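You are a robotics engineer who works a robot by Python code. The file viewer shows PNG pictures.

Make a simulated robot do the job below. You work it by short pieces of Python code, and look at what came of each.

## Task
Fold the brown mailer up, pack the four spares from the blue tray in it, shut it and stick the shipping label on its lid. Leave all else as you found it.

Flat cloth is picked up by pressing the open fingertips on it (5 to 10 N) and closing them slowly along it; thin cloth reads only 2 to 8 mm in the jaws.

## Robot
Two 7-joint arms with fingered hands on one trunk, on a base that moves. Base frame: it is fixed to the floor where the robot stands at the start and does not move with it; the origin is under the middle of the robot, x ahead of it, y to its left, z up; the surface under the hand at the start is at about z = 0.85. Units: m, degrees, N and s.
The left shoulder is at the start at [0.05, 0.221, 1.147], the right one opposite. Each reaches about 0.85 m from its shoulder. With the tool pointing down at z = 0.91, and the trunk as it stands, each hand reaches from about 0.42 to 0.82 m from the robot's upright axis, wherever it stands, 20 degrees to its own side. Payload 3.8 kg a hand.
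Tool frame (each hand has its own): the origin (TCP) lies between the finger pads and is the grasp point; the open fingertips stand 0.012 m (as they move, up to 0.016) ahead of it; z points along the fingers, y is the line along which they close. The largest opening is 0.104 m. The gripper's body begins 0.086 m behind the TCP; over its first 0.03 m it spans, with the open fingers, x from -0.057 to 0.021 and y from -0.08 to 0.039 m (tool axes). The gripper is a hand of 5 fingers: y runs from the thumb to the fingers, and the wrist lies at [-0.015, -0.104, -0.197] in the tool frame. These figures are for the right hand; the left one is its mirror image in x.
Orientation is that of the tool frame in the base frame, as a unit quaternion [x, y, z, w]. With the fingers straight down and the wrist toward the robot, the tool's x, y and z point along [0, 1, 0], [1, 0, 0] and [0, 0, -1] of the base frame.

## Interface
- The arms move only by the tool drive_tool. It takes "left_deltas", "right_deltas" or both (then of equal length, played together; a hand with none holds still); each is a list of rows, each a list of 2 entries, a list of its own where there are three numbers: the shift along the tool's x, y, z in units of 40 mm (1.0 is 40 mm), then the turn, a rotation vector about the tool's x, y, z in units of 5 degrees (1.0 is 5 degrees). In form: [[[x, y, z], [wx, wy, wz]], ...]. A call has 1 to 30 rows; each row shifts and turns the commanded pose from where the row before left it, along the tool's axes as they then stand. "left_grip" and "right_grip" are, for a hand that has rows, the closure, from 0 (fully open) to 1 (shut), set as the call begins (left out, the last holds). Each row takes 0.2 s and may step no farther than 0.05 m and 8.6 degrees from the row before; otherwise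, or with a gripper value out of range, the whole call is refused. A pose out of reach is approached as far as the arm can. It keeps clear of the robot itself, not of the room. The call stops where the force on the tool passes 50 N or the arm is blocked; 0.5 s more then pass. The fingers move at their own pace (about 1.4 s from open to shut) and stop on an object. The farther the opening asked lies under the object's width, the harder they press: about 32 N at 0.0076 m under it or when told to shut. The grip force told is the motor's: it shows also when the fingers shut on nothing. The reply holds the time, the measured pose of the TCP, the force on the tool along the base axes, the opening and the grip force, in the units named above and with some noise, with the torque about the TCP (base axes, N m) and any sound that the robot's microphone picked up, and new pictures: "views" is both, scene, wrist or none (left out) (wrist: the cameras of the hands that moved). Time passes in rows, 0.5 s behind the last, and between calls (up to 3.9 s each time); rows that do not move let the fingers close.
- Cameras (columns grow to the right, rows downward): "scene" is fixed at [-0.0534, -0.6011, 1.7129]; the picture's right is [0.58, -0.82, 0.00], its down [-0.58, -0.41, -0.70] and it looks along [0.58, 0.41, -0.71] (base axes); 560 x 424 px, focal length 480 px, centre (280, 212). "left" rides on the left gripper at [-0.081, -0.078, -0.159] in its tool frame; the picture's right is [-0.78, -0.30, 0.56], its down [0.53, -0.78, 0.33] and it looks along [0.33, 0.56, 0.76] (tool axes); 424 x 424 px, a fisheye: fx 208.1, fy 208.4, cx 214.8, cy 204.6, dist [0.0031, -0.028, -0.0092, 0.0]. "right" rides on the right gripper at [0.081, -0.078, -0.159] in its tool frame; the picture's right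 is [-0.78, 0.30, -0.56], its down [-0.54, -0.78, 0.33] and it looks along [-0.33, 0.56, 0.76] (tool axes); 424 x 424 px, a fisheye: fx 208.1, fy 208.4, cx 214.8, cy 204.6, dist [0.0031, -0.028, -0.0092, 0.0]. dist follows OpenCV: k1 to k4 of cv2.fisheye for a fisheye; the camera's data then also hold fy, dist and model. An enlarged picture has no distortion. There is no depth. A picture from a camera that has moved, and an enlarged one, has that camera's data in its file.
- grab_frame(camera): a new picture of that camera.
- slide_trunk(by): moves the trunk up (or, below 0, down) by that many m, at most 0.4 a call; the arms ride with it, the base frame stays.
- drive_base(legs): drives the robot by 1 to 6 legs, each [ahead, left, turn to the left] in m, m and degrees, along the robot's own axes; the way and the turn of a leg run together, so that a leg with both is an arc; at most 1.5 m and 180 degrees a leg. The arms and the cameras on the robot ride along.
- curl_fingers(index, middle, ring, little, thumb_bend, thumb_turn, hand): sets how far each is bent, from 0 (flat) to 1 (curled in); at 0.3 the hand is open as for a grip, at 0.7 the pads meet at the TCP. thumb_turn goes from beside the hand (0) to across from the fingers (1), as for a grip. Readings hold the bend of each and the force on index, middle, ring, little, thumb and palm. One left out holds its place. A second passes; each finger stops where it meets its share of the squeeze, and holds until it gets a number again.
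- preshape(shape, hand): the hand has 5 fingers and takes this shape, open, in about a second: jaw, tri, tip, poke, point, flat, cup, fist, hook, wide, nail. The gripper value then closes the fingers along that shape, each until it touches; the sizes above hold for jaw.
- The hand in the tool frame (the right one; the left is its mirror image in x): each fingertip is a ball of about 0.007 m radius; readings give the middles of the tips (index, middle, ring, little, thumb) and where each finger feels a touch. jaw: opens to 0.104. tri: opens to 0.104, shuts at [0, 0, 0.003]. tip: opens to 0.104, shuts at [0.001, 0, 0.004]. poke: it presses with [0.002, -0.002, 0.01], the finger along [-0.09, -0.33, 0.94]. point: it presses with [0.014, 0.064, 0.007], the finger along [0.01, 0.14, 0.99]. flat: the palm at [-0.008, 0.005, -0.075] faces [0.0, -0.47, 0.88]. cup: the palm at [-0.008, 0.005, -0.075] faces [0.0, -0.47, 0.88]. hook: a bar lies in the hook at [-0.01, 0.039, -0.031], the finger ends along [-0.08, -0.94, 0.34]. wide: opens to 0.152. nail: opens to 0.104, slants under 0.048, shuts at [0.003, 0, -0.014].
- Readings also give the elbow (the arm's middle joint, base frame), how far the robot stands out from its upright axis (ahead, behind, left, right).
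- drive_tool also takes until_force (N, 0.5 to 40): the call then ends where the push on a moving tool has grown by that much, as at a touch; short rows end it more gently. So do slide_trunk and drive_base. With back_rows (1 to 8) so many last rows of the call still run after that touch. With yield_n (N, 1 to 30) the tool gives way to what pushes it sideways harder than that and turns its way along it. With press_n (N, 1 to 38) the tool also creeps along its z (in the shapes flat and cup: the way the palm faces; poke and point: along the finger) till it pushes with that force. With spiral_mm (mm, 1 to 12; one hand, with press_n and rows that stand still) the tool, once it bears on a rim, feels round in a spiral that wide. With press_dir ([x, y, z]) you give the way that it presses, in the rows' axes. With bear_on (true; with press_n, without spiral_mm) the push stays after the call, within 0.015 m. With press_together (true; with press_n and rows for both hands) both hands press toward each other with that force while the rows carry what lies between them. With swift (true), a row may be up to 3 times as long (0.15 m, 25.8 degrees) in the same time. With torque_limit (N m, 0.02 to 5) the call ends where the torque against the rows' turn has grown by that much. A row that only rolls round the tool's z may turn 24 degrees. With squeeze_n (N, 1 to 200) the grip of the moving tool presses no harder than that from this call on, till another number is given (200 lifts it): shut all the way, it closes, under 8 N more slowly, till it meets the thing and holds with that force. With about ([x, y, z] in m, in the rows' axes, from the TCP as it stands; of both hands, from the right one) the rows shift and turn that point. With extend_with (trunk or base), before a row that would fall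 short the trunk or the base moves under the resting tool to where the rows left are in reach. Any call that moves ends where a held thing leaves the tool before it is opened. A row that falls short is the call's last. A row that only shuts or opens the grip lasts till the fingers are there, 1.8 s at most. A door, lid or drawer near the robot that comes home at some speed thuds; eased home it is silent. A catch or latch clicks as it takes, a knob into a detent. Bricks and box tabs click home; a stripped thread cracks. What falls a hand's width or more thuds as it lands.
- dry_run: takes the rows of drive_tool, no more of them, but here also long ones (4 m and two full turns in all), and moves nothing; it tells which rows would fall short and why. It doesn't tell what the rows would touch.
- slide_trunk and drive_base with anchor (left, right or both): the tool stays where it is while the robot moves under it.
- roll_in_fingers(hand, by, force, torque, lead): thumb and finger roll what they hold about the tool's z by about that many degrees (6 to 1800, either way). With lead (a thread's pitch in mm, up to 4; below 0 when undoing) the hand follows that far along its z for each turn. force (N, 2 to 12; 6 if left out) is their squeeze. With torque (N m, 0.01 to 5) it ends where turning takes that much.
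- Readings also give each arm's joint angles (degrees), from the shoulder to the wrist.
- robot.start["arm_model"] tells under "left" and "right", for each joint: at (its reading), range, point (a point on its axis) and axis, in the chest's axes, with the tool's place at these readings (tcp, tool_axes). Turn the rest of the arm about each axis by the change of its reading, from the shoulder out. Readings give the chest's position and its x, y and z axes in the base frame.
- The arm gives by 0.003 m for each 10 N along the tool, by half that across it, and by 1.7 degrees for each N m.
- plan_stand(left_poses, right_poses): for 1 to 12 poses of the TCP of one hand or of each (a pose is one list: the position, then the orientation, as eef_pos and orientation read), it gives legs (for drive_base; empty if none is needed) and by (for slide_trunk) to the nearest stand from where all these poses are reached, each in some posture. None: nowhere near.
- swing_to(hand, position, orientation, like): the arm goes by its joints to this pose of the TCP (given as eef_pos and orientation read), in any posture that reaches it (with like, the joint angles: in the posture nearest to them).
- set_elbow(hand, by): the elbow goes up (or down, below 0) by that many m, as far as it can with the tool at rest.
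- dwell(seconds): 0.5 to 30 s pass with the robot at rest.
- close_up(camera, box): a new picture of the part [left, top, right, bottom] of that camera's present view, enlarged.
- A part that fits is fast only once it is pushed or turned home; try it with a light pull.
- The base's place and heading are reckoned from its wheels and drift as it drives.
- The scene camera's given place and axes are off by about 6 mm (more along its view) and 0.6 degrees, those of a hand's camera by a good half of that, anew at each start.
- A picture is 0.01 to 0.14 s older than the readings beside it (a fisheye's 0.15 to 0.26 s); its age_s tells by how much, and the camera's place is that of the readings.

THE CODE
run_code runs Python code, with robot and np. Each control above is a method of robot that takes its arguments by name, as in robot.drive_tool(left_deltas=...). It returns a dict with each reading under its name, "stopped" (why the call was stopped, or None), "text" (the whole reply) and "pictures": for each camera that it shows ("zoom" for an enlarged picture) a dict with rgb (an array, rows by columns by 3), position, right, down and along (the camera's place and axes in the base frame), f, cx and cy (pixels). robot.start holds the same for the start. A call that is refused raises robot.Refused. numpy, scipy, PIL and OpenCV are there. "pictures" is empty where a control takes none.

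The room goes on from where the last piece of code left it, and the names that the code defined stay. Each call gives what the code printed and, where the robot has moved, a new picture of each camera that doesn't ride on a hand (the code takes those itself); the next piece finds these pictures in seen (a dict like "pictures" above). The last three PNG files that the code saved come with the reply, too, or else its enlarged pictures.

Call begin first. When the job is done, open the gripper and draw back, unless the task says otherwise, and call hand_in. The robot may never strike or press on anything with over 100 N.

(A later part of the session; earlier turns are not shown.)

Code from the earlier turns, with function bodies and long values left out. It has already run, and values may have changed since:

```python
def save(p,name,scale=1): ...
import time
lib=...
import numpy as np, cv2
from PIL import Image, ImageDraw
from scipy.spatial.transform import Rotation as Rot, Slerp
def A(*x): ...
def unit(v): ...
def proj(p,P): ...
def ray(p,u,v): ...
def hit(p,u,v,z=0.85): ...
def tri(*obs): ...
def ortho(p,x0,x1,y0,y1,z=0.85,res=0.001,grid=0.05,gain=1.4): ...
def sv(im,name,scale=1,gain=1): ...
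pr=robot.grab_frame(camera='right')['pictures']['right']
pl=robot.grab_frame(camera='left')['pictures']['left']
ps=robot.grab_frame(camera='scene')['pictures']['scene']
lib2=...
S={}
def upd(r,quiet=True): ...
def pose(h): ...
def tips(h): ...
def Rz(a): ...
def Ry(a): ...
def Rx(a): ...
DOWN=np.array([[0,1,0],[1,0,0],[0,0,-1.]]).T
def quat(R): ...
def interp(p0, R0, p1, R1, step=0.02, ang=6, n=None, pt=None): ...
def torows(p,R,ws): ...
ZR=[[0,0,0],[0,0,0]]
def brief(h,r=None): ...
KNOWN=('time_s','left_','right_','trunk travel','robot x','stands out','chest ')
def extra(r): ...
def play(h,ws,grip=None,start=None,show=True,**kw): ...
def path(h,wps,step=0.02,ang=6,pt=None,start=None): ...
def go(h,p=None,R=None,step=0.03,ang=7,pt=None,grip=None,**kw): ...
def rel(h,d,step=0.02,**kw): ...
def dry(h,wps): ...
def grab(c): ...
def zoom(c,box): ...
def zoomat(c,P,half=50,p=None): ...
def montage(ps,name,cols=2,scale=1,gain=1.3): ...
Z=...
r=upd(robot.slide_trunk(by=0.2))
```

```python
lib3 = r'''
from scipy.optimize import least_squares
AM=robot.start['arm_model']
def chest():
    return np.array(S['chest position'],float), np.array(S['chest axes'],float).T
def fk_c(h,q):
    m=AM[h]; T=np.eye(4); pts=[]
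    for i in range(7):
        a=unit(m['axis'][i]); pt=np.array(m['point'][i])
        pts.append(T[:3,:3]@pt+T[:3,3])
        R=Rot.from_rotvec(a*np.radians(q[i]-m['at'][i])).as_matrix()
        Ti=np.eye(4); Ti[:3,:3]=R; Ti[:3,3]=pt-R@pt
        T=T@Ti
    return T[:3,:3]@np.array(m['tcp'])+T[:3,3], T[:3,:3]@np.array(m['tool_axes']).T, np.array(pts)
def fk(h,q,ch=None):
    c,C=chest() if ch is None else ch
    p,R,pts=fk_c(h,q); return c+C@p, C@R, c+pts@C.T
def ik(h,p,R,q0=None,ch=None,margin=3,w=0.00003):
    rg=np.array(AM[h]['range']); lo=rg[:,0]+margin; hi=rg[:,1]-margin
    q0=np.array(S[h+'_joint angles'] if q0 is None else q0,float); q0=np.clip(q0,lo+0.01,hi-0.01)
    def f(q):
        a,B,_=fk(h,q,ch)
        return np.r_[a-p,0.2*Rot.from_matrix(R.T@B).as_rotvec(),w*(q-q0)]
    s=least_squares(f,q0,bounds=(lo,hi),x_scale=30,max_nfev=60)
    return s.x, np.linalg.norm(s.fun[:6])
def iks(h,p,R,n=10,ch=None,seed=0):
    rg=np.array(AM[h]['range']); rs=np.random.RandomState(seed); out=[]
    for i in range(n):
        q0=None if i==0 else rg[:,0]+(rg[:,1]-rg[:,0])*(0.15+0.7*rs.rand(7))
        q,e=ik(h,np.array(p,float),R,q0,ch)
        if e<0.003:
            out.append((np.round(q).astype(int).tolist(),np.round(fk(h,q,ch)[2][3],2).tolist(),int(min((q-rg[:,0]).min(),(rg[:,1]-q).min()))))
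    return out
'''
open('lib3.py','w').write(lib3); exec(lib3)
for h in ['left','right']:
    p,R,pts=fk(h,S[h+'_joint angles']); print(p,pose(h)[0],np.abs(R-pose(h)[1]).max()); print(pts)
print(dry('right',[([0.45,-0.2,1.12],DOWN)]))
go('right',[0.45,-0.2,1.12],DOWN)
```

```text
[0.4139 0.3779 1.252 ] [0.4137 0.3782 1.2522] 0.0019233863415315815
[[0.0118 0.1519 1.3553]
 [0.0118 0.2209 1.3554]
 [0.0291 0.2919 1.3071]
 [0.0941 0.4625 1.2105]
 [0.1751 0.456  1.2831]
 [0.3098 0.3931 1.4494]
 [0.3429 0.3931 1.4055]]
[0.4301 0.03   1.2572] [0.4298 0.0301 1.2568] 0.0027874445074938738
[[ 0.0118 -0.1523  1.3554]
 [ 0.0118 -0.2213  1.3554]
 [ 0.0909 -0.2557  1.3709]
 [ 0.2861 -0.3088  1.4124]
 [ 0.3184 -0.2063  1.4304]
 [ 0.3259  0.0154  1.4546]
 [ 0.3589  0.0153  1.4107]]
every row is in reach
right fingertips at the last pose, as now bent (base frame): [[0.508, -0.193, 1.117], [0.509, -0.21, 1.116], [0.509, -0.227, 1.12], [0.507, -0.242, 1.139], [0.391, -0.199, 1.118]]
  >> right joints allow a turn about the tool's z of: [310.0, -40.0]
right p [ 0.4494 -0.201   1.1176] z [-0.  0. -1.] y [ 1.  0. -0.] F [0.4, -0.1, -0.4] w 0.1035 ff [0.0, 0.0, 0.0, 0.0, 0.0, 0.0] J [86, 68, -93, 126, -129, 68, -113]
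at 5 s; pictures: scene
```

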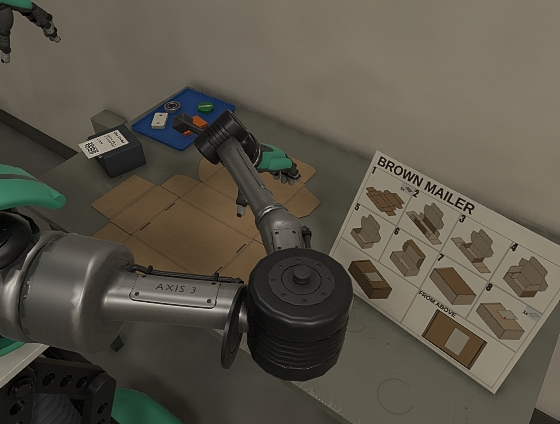

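```python
pc=A(ps['position']); pt=A(0.5,0.2,1.15); xd=unit(pt-pc); yd=unit(np.cross([0,0,-1],xd)); zd=np.cross(xd,yd)
Rs=np.stack([xd,yd,zd],1); print(Rs)
print(dry('left',[(pt,Rs)]))
go('left',pt,Rs)
HS={}
def sideview(h='left',half=42,off=[0,0,-0.06]):
    p,R=pose(h); z=zoomat('scene',p+R@A(off),half,ps); return z,p,R,np.array(S[h+'_fingertips'])
def draw_tool(z,p,R,tp,x=0.0,res=0.0004,y0=-0.13,y1=0.13,z0=-0.2,z1=0.04):
    ys=np.arange(y0,y1,res); zs=np.arange(z0,z1,res); Zg,Yg=np.meshgrid(zs,ys,indexing='ij')
    P=p+np.stack([np.full_like(Yg,x),Yg,Zg],-1)@R.T
    uv=proj(z,P).astype(np.float32)
    im=cv2.remap(z['rgb'].astype(np.uint8),uv[...,0],uv[...,1],cv2.INTER_CUBIC); im=np.clip(im*1.5,0,255).astype(np.uint8)
    ov=im.copy()
    for g in np.arange(-0.2,0.2,0.02):
        cv2.line(ov,(int((g-y0)/res),0),(int((g-y0)/res),im.shape[0]),(0,255,255) if abs(g)>1e-6 else (255,0,0),1)
        cv2.line(ov,(0,int((g-z0)/res)),(im.shape[1],int((g-z0)/res)),(0,255,255) if abs(g)>1e-6 else (255,0,0),1)
    im=cv2.addWeighted(ov,0.25,im,0.75,0)
    for t in tp[[0,4]]: cv2.circle(im,(int((t[1]-y0)/res),int((t[2]-z0)/res)),int(0.007/res),(255,255,0),1)
    return im
ims=[]
for sh,g in [('jaw',0),('jaw',1),('nail',0),('nail',0.55),('nail',0.75),('nail',1)]:
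    if S['left_shape']!=sh: upd(robot.preshape(shape=sh,hand='left'))
    upd(robot.drive_tool(left_deltas=[ZR]*6,left_grip=g))
    v=sideview(half=55); HS[(sh,g)]=v; ims.append(draw_tool(*v))
    print(sh,g,S['left_grip_width'],S['left_bend'],S['left_fingertips'])
montage(ims,'a.png',cols=3,gain=1)
```

```text
[[ 0.4921  0.8228 -0.2845]
 [ 0.7123 -0.5684 -0.4118]
 [-0.5005  0.     -0.8657]]
every row is in reach
left fingertips at the last pose, as now bent (base frame): [[0.546, 0.162, 1.153], [0.554, 0.173, 1.143], [0.565, 0.186, 1.138], [0.575, 0.206, 1.147], [0.452, 0.233, 1.15]]
  >> left joints allow a turn about the tool's z of: [70.0, -160.0]
left p [0.5018 0.2003 1.1513] z [-0.28 -0.41 -0.87] y [ 0.82 -0.57  0.  ] F [-0.2, -0.5, -0.4] w 0.1036 ff [0.0, 0.1, 0.0, 0.1, 0.0, 0.0] J [37, 34, -11, 88, 77, -91, -5]
jaw 0 0.1036 [0.3, 0.3, 0.3, 0.3, 0.3, 0.97] [[-0.0058, 0.0578, 0.0031], [0.0106, 0.059, 0.0045], [0.0278, 0.0593, 0.0008], [0.0427, 0.0568, -0.0186], [0.0005, -0.0585, 0.0017]]
jaw 1 0.0 [0.7, 0.72, 0.71, 0.46, 0.75, 1.0] [[-0.008, 0.004, 0.0047], [0.012, 0.0007, 0.0027], [0.0267, 0.0037, 0.0002], [0.043, 0.04, -0.0126], [0.0011, 0.0014, -0.0001]]
nail 0 0.0978 [0.3, 0.93, 0.95, 0.96, 0.35, 0.97] [[0.0, 0.0585, 0.0011], [0.0089, -0.0043, -0.0464], [0.0253, -0.007, -0.0549], [0.0363, -0.0081, -0.0619], [-0.0004, -0.0599, 0.001]]
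nail 0.55 0.0465 [0.6, 0.93, 0.95, 0.96, 0.39, 1.0] [[-0.0014, 0.0306, -0.0146], [0.0089, -0.0043, -0.0464], [0.0253, -0.007, -0.0559], [0.0369, -0.0078, -0.0615], [-0.0011, -0.0313, -0.0151]]
nail 0.75 0.0262 [0.71, 0.93, 0.95, 0.96, 0.5, 1.0] [[-0.0015, 0.0213, -0.0142], [0.0089, -0.0043, -0.0464], [0.0251, -0.0074, -0.0545], [0.036, -0.0081, -0.0621], [-0.0017, -0.0218, -0.0156]]
nail 1 0.0 [0.77, 0.99, 1.0, 1.0, 0.52, 1.0] [[-0.0043, 0.0035, -0.0139], [0.0085, -0.0028, -0.0557], [0.0246, -0.0072, -0.0635], [0.0367, -0.0072, -0.0686], [-0.0019, -0.0062, -0.0153]]
at 25 s; pictures: scene, a.png
```

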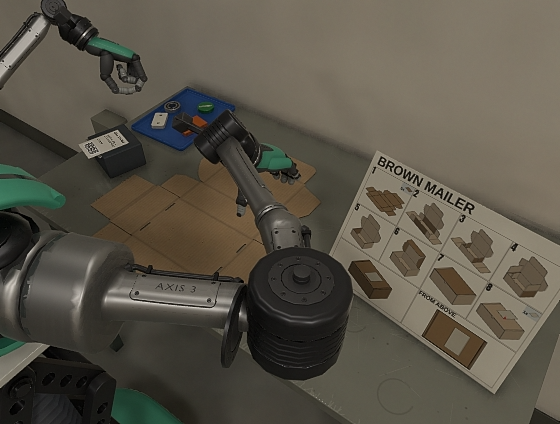

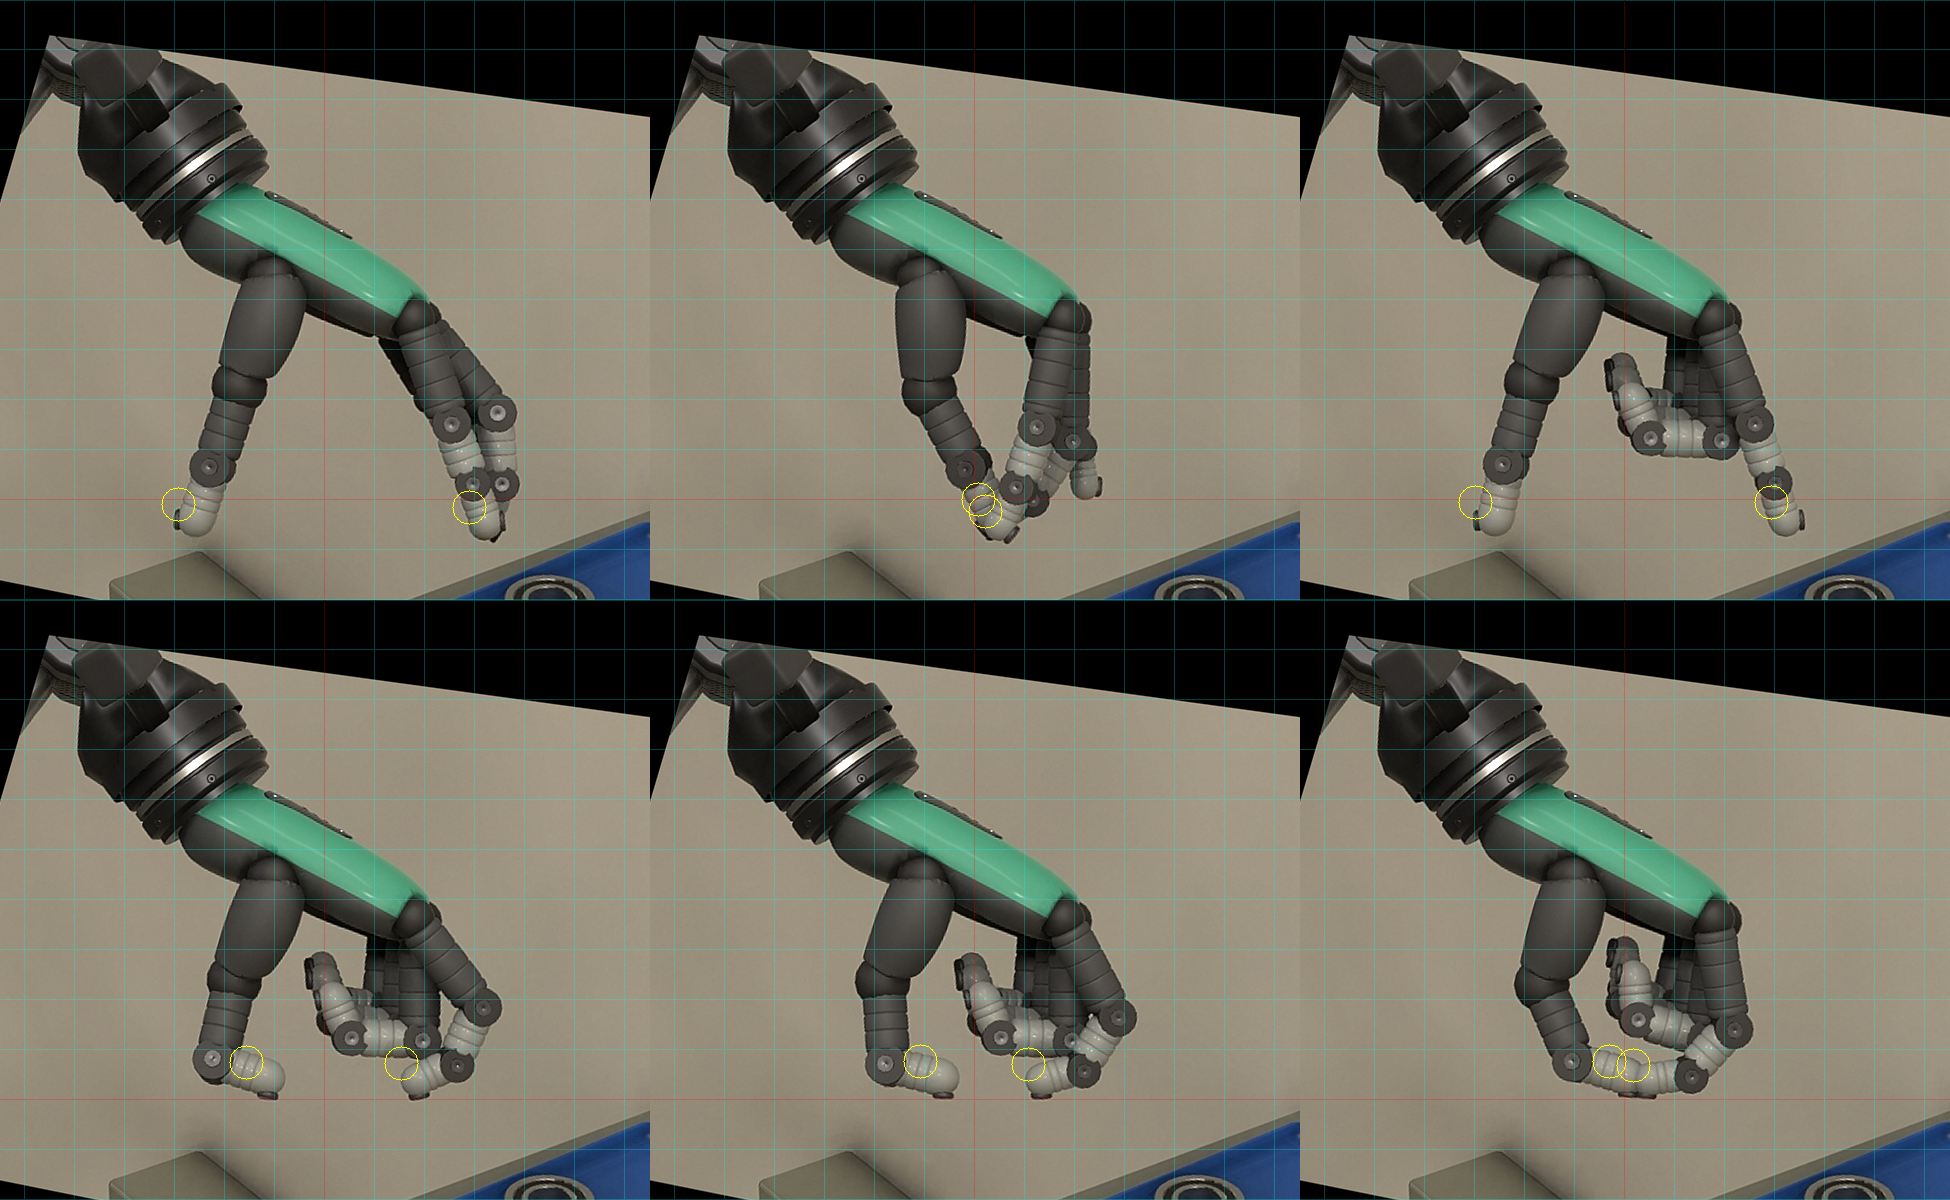

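```python
ims=[]
for sh,g in [('point',0),('poke',0),('flat',0),('hook',0),('tip',1),('wide',0)]:
    if S['left_shape']!=sh: upd(robot.preshape(shape=sh,hand='left'))
    if g: upd(robot.drive_tool(left_deltas=[ZR]*6,left_grip=g))
    v=sideview(half=55); HS[(sh,g)]=v; ims.append(draw_tool(*v))
    print(sh,g,S['left_grip_width'],S['left_bend'],S['left_fingertips'])
montage(ims,'a.png',cols=3,gain=1)
upd(robot.preshape(shape='jaw',hand='left'))
ims=[]
for b in [0,0.15,0.45,0.6,0.8,1.0]:
    upd(robot.curl_fingers(index=b,middle=b,ring=b,little=b,thumb_bend=min(b,0.3),thumb_turn=1 if b<0.5 else (0.5 if b<0.7 else 0),hand='left'))
    v=sideview(half=55); HS[('curl',b)]=v; ims.append(draw_tool(*v))
    print(b,S['left_grip_width'],S['left_bend'],S['left_fingertips'])
montage(ims,'b.png',cols=3,gain=1)
```

```text
point 0 0.0 [0.28, 0.97, 0.97, 0.96, 1.0, 0.56] [[-0.0142, 0.064, -0.0002], [0.0093, -0.0082, -0.0516], [0.0252, -0.0099, -0.0577], [0.0391, -0.0103, -0.062], [-0.0192, 0.034, -0.0289]]
poke 0 0.0 [0.67, 0.89, 0.92, 0.92, 1.0, 0.92] [[-0.0026, 0.0048, 0.0051], [0.0093, -0.0037, -0.0413], [0.0259, -0.007, -0.0486], [0.0386, -0.0079, -0.0545], [-0.0122, 0.001, -0.0385]]
flat 0 0.0 [0.02, 0.05, 0.05, 0.19, 0.34, 0.13] [[-0.0103, 0.093, -0.0202], [0.0109, 0.1001, -0.0134], [0.0319, 0.0924, -0.018], [0.0515, 0.0648, -0.0263], [-0.0427, 0.0553, -0.0471]]
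hook 0 0.0401 [0.59, 0.48, 0.51, 0.6, 0.75, 0.11] [[-0.0068, 0.0336, -0.0161], [0.0102, 0.0407, -0.0085], [0.029, 0.0369, -0.0133], [0.0484, 0.0273, -0.0272], [-0.0472, 0.05, -0.0441]]
tip 1 0.0 [0.71, 0.99, 1.0, 1.0, 0.72, 1.0] [[-0.0017, 0.0008, 0.0029], [0.009, -0.0027, -0.0552], [0.0247, -0.0075, -0.0635], [0.0357, -0.0067, -0.0676], [0.0033, -0.0045, 0.0024]]
wide 0 0.1454 [0.18, 0.19, 0.2, 0.19, 0.0, 1.0] [[-0.0032, 0.0779, -0.0111], [0.0112, 0.0778, -0.0103], [0.0298, 0.0735, -0.0126], [0.0469, 0.0658, -0.0249], [0.002, -0.0785, -0.0108]]
0 0.1471 [0.11, 0.04, 0.0, 0.06, 0.03, 0.96] [[-0.0107, 0.0841, -0.0108], [0.0106, 0.101, -0.0148], [0.0329, 0.0979, -0.0238], [0.0513, 0.0719, -0.0313], [-0.0022, -0.0783, -0.0074]]
0.15 0.1356 [0.14, 0.15, 0.15, 0.16, 0.17, 0.99] [[-0.0089, 0.0792, -0.0071], [0.0113, 0.0849, -0.0033], [0.0305, 0.0802, -0.0084], [0.0484, 0.0658, -0.0251], [-0.0013, -0.071, -0.0031]]
0.45 0.0895 [0.4, 0.44, 0.43, 0.45, 0.33, 0.97] [[-0.0058, 0.0455, 0.0049], [0.0111, 0.0415, 0.0051], [0.0276, 0.0419, 0.0006], [0.042, 0.0426, -0.0124], [-0.0002, -0.0585, 0.0021]]
0.6 0.0836 [0.6, 0.6, 0.6, 0.6, 0.33, 0.56] [[-0.0067, 0.0203, 0.0039], [0.0111, 0.0196, 0.0037], [0.0269, 0.0216, 0.0009], [0.0429, 0.0225, -0.0118], [-0.0631, -0.058, -0.0156]]
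0.8 0.0974 [0.8, 0.8, 0.8, 0.8, 0.34, 0.13] [[-0.0052, -0.0125, -0.0143], [0.0103, -0.0099, -0.0168], [0.0255, -0.0103, -0.0201], [0.0404, -0.0099, -0.0266], [-0.1036, -0.0365, -0.0626]]
1.0 0.0995 [0.89, 0.94, 0.91, 0.93, 0.3, 0.01] [[-0.004, -0.0181, -0.0339], [0.0105, -0.0173, -0.046], [0.0227, -0.0213, -0.0453], [0.0293, -0.0173, -0.0525], [-0.1074, -0.0289, -0.0798]]
at 47 s; pictures: scene, a.png, b.png
```

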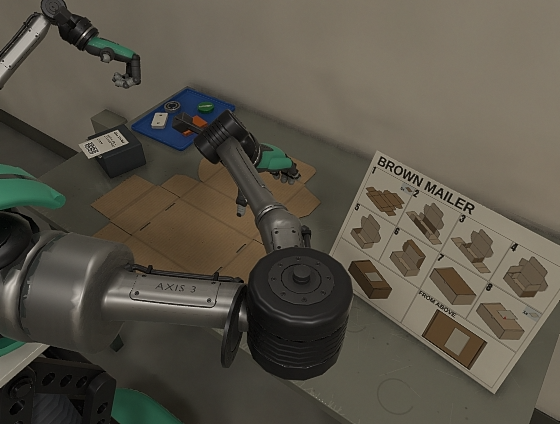

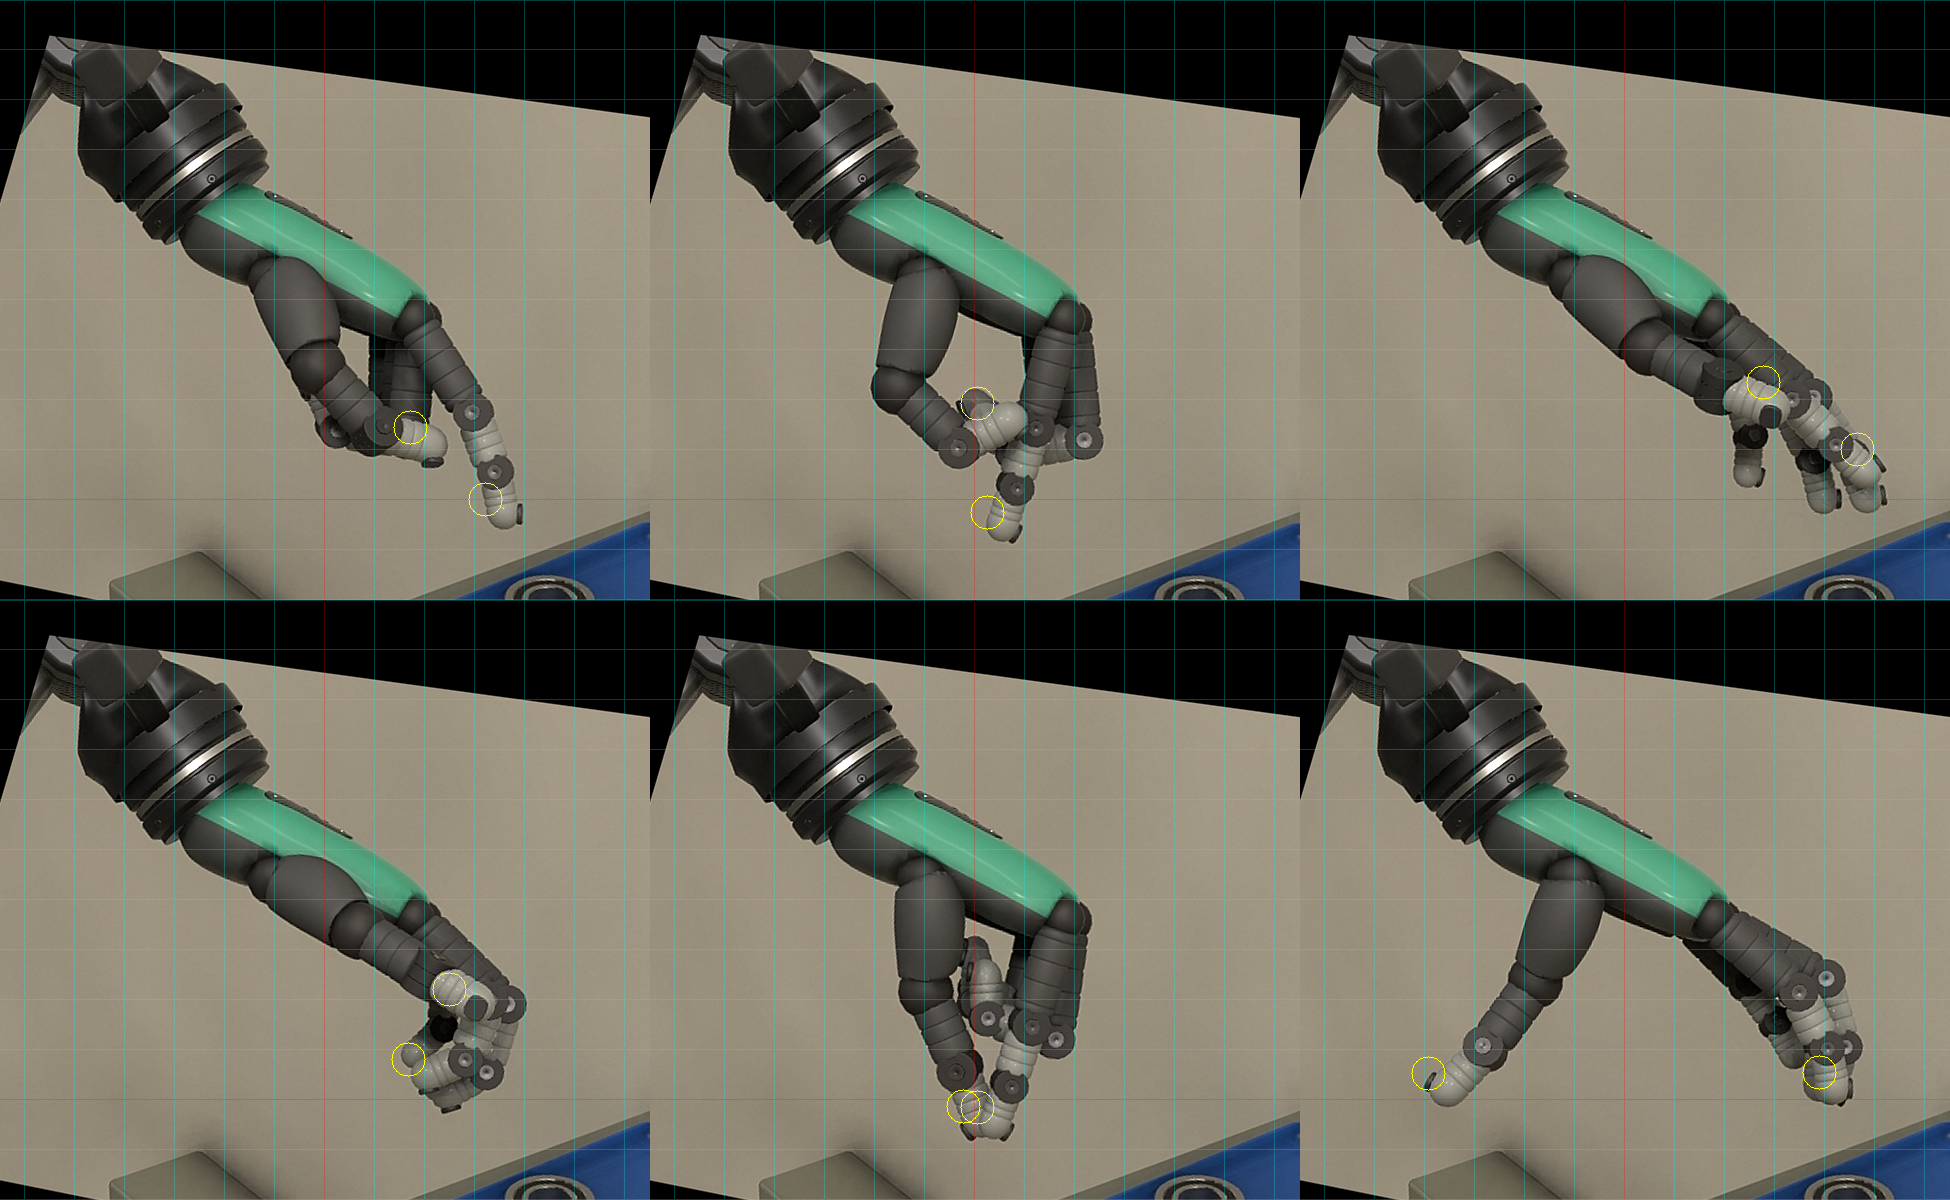

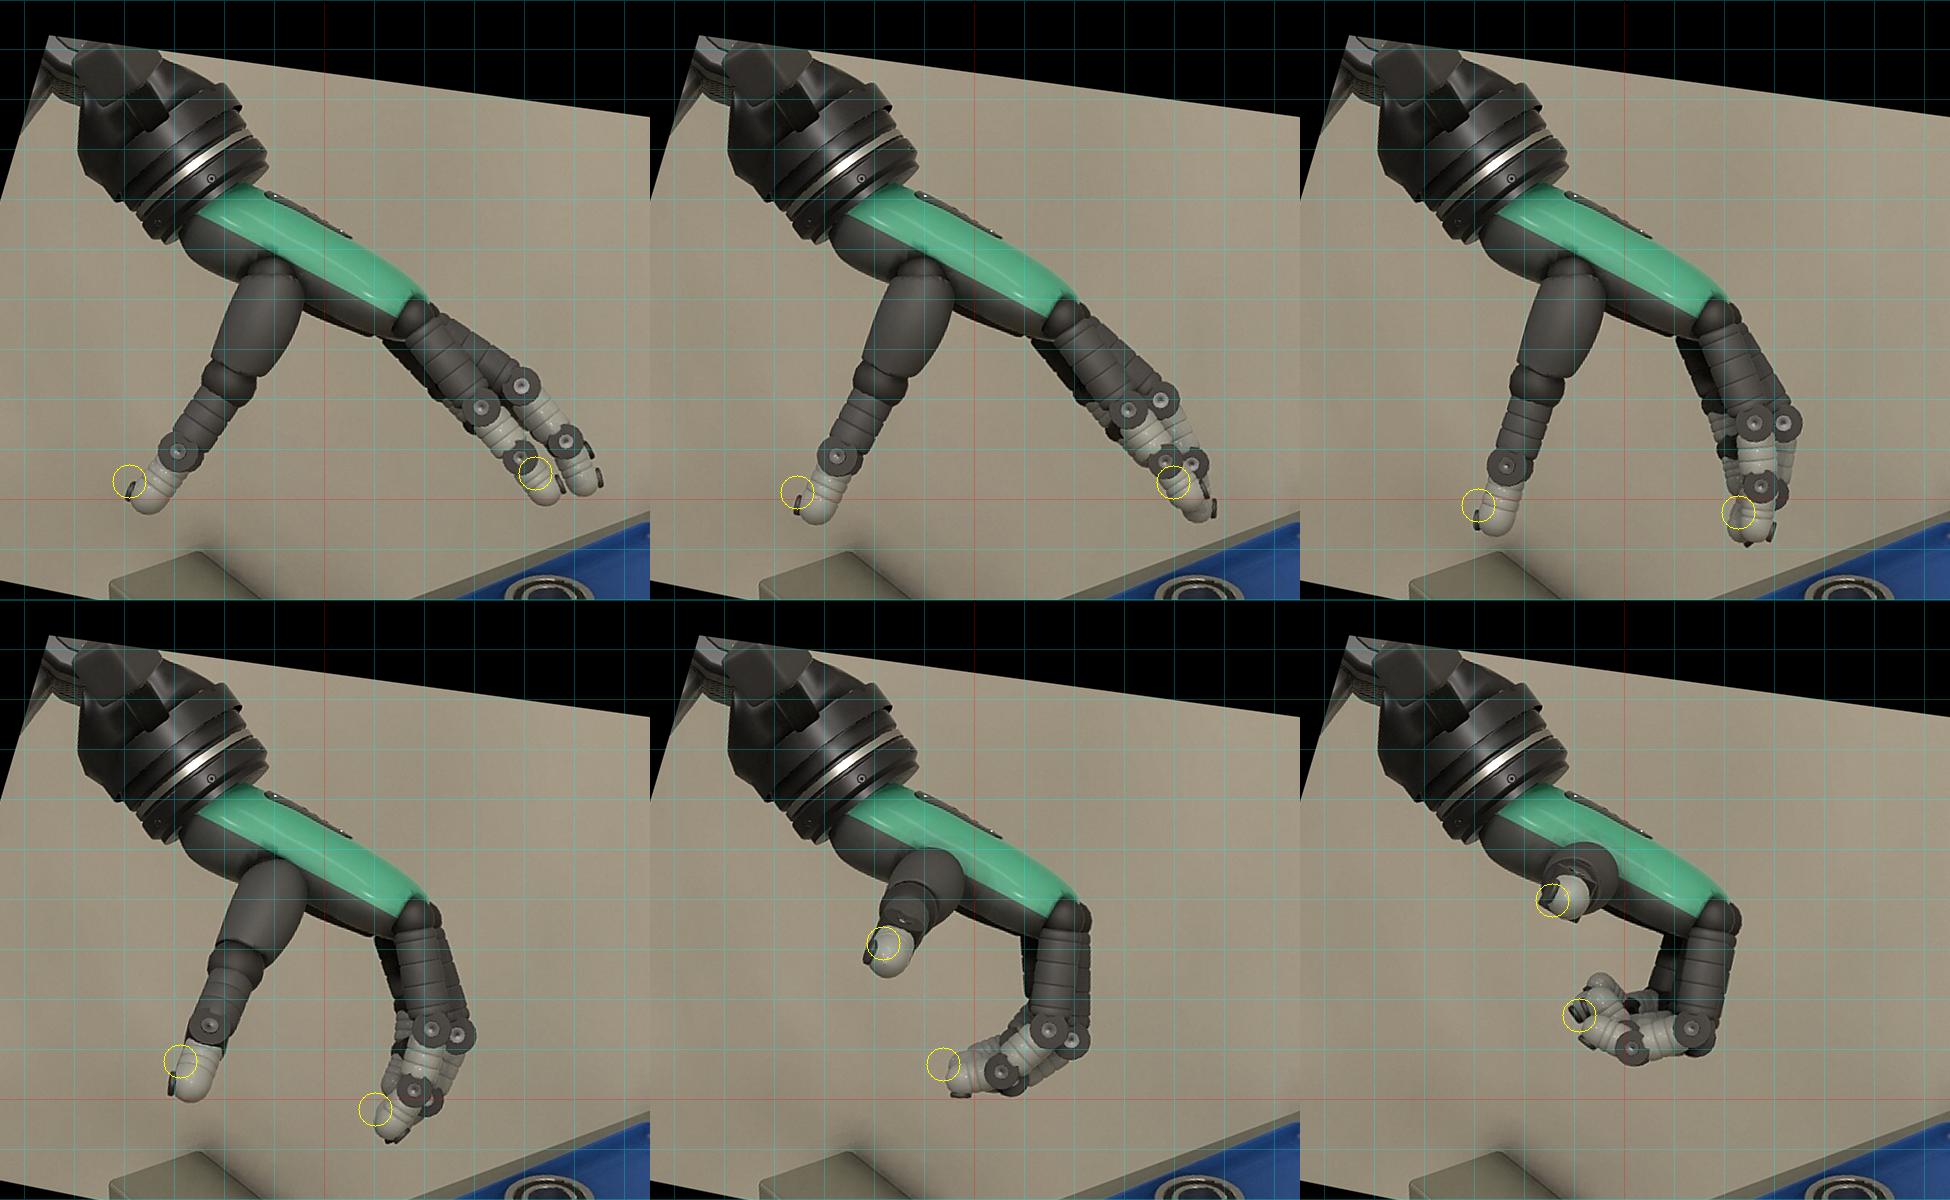

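```python
upd(robot.preshape(shape='jaw',hand='left'))
t=time.time()
for h,p,R in [('right',[0.45,-0.05,0.87],DOWN),('right',[0.45,-0.15,0.87],Rz(90)@DOWN),('right',[0.45,-0.1,0.87],Rz(45)@DOWN),('left',[0.45,0.05,0.87],DOWN),('left',[0.45,0.15,0.87],Rz(-90)@DOWN)]:
    print(h,p)
    for s in iks(h,p,R,8): print('   ',s)
print(time.time()-t)
t=time.time(); z=zoom('scene',[100,150,190,220]); print(time.time()-t)
```

```text
right [0.45, -0.05, 0.87]
    ([62, 29, -105, 94, -161, 61, -86], [0.24, -0.34, 1.22], 3)
    ([2, 0, -26, 94, -16, -63, 29], [0.05, -0.21, 1.06], 22)
    ([52, 31, -93, 94, 15, -63, 86], [0.22, -0.34, 1.19], 49)
    ([62, 29, -105, 94, -161, 61, -86], [0.24, -0.34, 1.22], 3)
    ([8, 10, -36, 94, -10, -65, 41], [0.08, -0.26, 1.07], 33)
    ([-4, -20, -9, 94, -26, -56, 9], [0.02, -0.12, 1.08], 3)
right [0.45, -0.15, 0.87]
    ([44, 39, -66, 72, -83, 57, 103], [0.19, -0.39, 1.19], 57)
    ([68, 41, -106, 72, -52, 42, 95], [0.23, -0.39, 1.25], 41)
    ([27, 28, -33, 72, 73, -74, -79], [0.15, -0.34, 1.13], 41)
    ([27, -20, 35, 72, 3, -101, -112], [0.16, -0.14, 1.12], 3)
right [0.45, -0.1, 0.87]
    ([70, 42, -113, 92, -134, 21, -145], [0.23, -0.4, 1.26], 26)
    ([7, 13, -18, 92, -147, 61, 149], [0.07, -0.28, 1.07], 16)
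    ([20, 34, -44, 92, -136, 48, 169], [0.12, -0.36, 1.12], 3)
    ([51, 45, -88, 92, -130, 30, -165], [0.19, -0.41, 1.21], 7)
    ([19, 33, -42, 92, 44, -49, -12], [0.11, -0.36, 1.12], 51)
    ([5, -20, 12, 92, 11, -73, -61], [0.06, -0.13, 1.08], 3)
left [0.45, 0.05, 0.87]
    ([12, 14, -41, 94, -7, -66, 46], [0.09, 0.27, 1.08], 37)
    ([2, 0, -26, 94, -16, -63, 29], [0.05, 0.21, 1.06], 22)
    ([52, 31, -93, 94, 15, -63, 86], [0.22, 0.34, 1.19], 50)
    ([62, 29, -105, 94, -161, 61, -86], [0.24, 0.34, 1.22], 3)
    ([8, 10, -36, 94, -10, -65, 41], [0.08, 0.26, 1.07], 33)
    ([-4, -20, -9, 94, -26, -56, 9], [0.02, 0.12, 1.08], 3)
left [0.45, 0.15, 0.87]
    ([26, 26, -31, 72, 71, -75, -79], [0.15, 0.34, 1.12], 39)
    ([44, 39, -66, 72, -83, 57, 103], [0.19, 0.39, 1.19], 57)
    ([68, 41, -106, 72, -52, 42, 95], [0.23, 0.39, 1.25], 41)
    ([27, 27, -33, 72, 73, -74, -79], [0.15, 0.34, 1.13], 41)
    ([27, -20, 35, 72, 3, -101, -112], [0.16, 0.14, 1.12], 3)
9.814125537872314
0.9461281299591064
at 48 s; pictures: scene, 077_zoom.png
```

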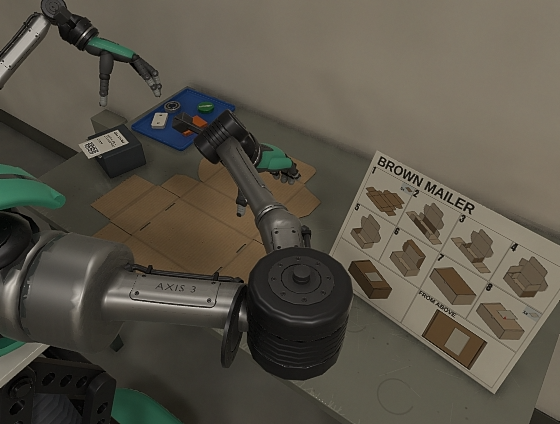

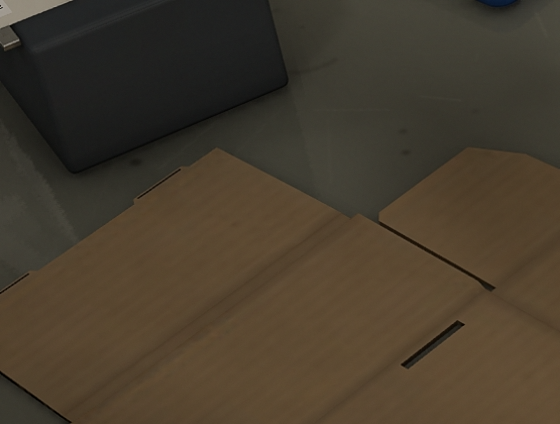

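```python
go('left',[0.45,0.33,1.15],Rz(-20)@DOWN)
Rr=Rz(20)@DOWN
print(iks('right',[0.38,-0.25,1.12],Rr,6))
q,e=ik('right',A(0.38,-0.25,1.12),Rr,[10,40,-20,110,50,-70,0]); print(q,e)
r=upd(robot.swing_to(hand='right',position=[0.38,-0.25,1.12],orientation=quat(Rr),like=q.tolist())); extra(r); brief('right')
```

```text
>> left joints allow a turn about the tool's z of: [170.0, -160.0]
left p [0.4487 0.3293 1.1489] z [ 0. -0. -1.] y [ 0.94 -0.35  0.  ] F [0.3, -0.7, -0.1] w 0.1019 ff [0.0, 0.0, 0.0, 0.0, 0.1, 0.0] J [12, 52, 6, 116, 61, -84, 0]
[([86, 90, -94, 136, -115, 52, -147], [0.04, -0.51, 1.35], 8), ([16, 90, -23, 136, 65, -52, 33], [0.04, -0.51, 1.35], 8), ([-16, 144, -8, 136, 33, -9, 98], [0.1, -0.4, 1.57], 3), ([48, 90, -56, 136, -115, 52, -147], [0.04, -0.51, 1.35], 8)]
[ -1.1269  46.7456   6.4463 135.5736  50.9402 -85.8619  11.3281] 1.5896511806658403e-05
right p [ 0.3796 -0.2509  1.1197] z [-0. -0. -1.] y [ 0.94  0.34 -0.  ] F [-0.7, 0.2, -0.1] w 0.1036 ff [0.1, 0.1, 0.0, 0.0, 0.0, 0.1] J [-2, 48, 7, 136, 51, -85, 12]
at 55 s; pictures: scene
```

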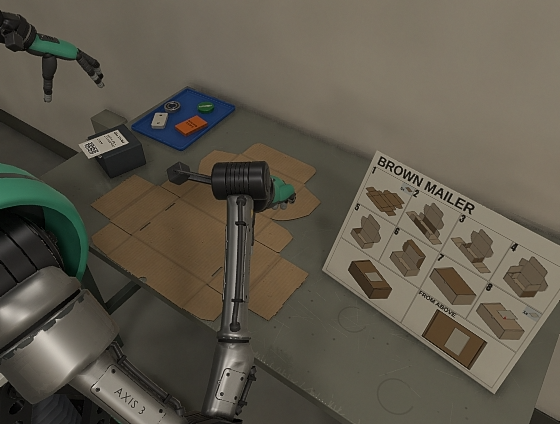

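```python
go('right',[0.25,-0.5,1.05],Rz(-10)@DOWN)
def tiles(c,P,half=36,p=None):
    p=grab(c) if p is None else p
    uv=proj(p,np.asarray(P)); H,W=p['rgb'].shape[:2]; hw=half*W/H
    uv=uv[(uv[:,0]>0)&(uv[:,0]<W)&(uv[:,1]>0)&(uv[:,1]<H)]
    out=[]
    while len(uv)>0:
        # greedy cover
        i=np.argmin(uv[:,1]); v=uv[i,1]+half*0.85
        band=uv[np.abs(uv[:,1]-v)<=half*0.86]; u=band[:,0].min()+hw*0.85
        uu=min(max(u,hw),W-hw); vv=min(max(v,half),H-half)
        out.append(zoom(c,[uu-hw,vv-half,uu+hw,vv+half]))
        uv=uv[~((np.abs(uv[:,1]-v)<=half*0.87)&(np.abs(uv[:,0]-u)<=hw*0.87))]
    return out
def stitch(zs,x0,x1,y0,y1,z=0.852,res=0.0005):
    xs=np.arange(x1,x0,-res); ys=np.arange(y1,y0,-res); X,Y=np.meshgrid(xs,ys,indexing='ij'); P=np.stack([X,Y,np.full_like(X,z)],-1)
    im=np.zeros(X.shape+(3,),np.uint8); best=np.zeros(X.shape)
    for p in zs:
        uv=proj(p,P).astype(np.float32); H,W=p['rgb'].shape[:2]
        m=np.minimum(np.minimum(uv[...,0],W-1-uv[...,0]),np.minimum(uv[...,1],H-1-uv[...,1]))
        t=cv2.remap(p['rgb'].astype(np.uint8),uv[...,0],uv[...,1],cv2.INTER_CUBIC)
        k=m>best; im[k]=t[k]; best[k]=m[k]
    return im
def gridit(im,x0,x1,y0,y1,res,grid=0.05,gain=1.4):
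    im=np.clip(im.astype(float)*gain,0,255).astype(np.uint8); ov=im.copy()
    gx=np.arange(np.ceil(x0/grid)*grid,x1,grid); gy=np.arange(np.ceil(y0/grid)*grid,y1,grid)
    for g in gx: r=int(round((x1-g)/res)); cv2.line(ov,(0,r),(im.shape[1],r),(0,255,255),1)
    for g in gy: c=int(round((y1-g)/res)); cv2.line(ov,(c,0),(c,im.shape[0]),(0,255,255),1)
    im=cv2.addWeighted(ov,0.2,im,0.8,0)
    for g in gx: cv2.putText(im,'%.2f'%g,(2,int(round((x1-g)/res))-2),cv2.FONT_HERSHEY_SIMPLEX,0.4,(255,255,0),1)
    for g in gy: cv2.putText(im,'%.2f'%g,(int(round((y1-g)/res))+2,12),cv2.FONT_HERSHEY_SIMPLEX,0.4,(255,255,0),1)
    return im
def gp(x0,x1,y0,y1,z=0.852,d=0.01):
    X,Y=np.meshgrid(np.arange(x0,x1+1e-6,d),np.arange(y0,y1+1e-6,d)); return np.stack([X.ravel(),Y.ravel(),np.full(X.size,z)],1)
ZS=tiles('scene',gp(0.28,0.87,-0.29,0.33)); print(len(ZS))
REF=stitch(ZS,0.25,0.9,-0.32,0.35)
sv(gridit(REF,0.25,0.9,-0.32,0.35,0.0005),'a.png')
```

```text
>> right joints allow a turn about the tool's z of: [260.0, -190.0]
right p [ 0.2531 -0.4979  1.0482] z [ 0.01  0.   -1.  ] y [ 0.99 -0.17  0.01] F [-0.6, -0.6, 0.7] w 0.1036 ff [0.0, 0.1, 0.0, 0.0, 0.1, 0.0] J [-38, 23, 55, 128, 55, -75, -12]
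19
at 57 s; pictures: scene, a.png
```

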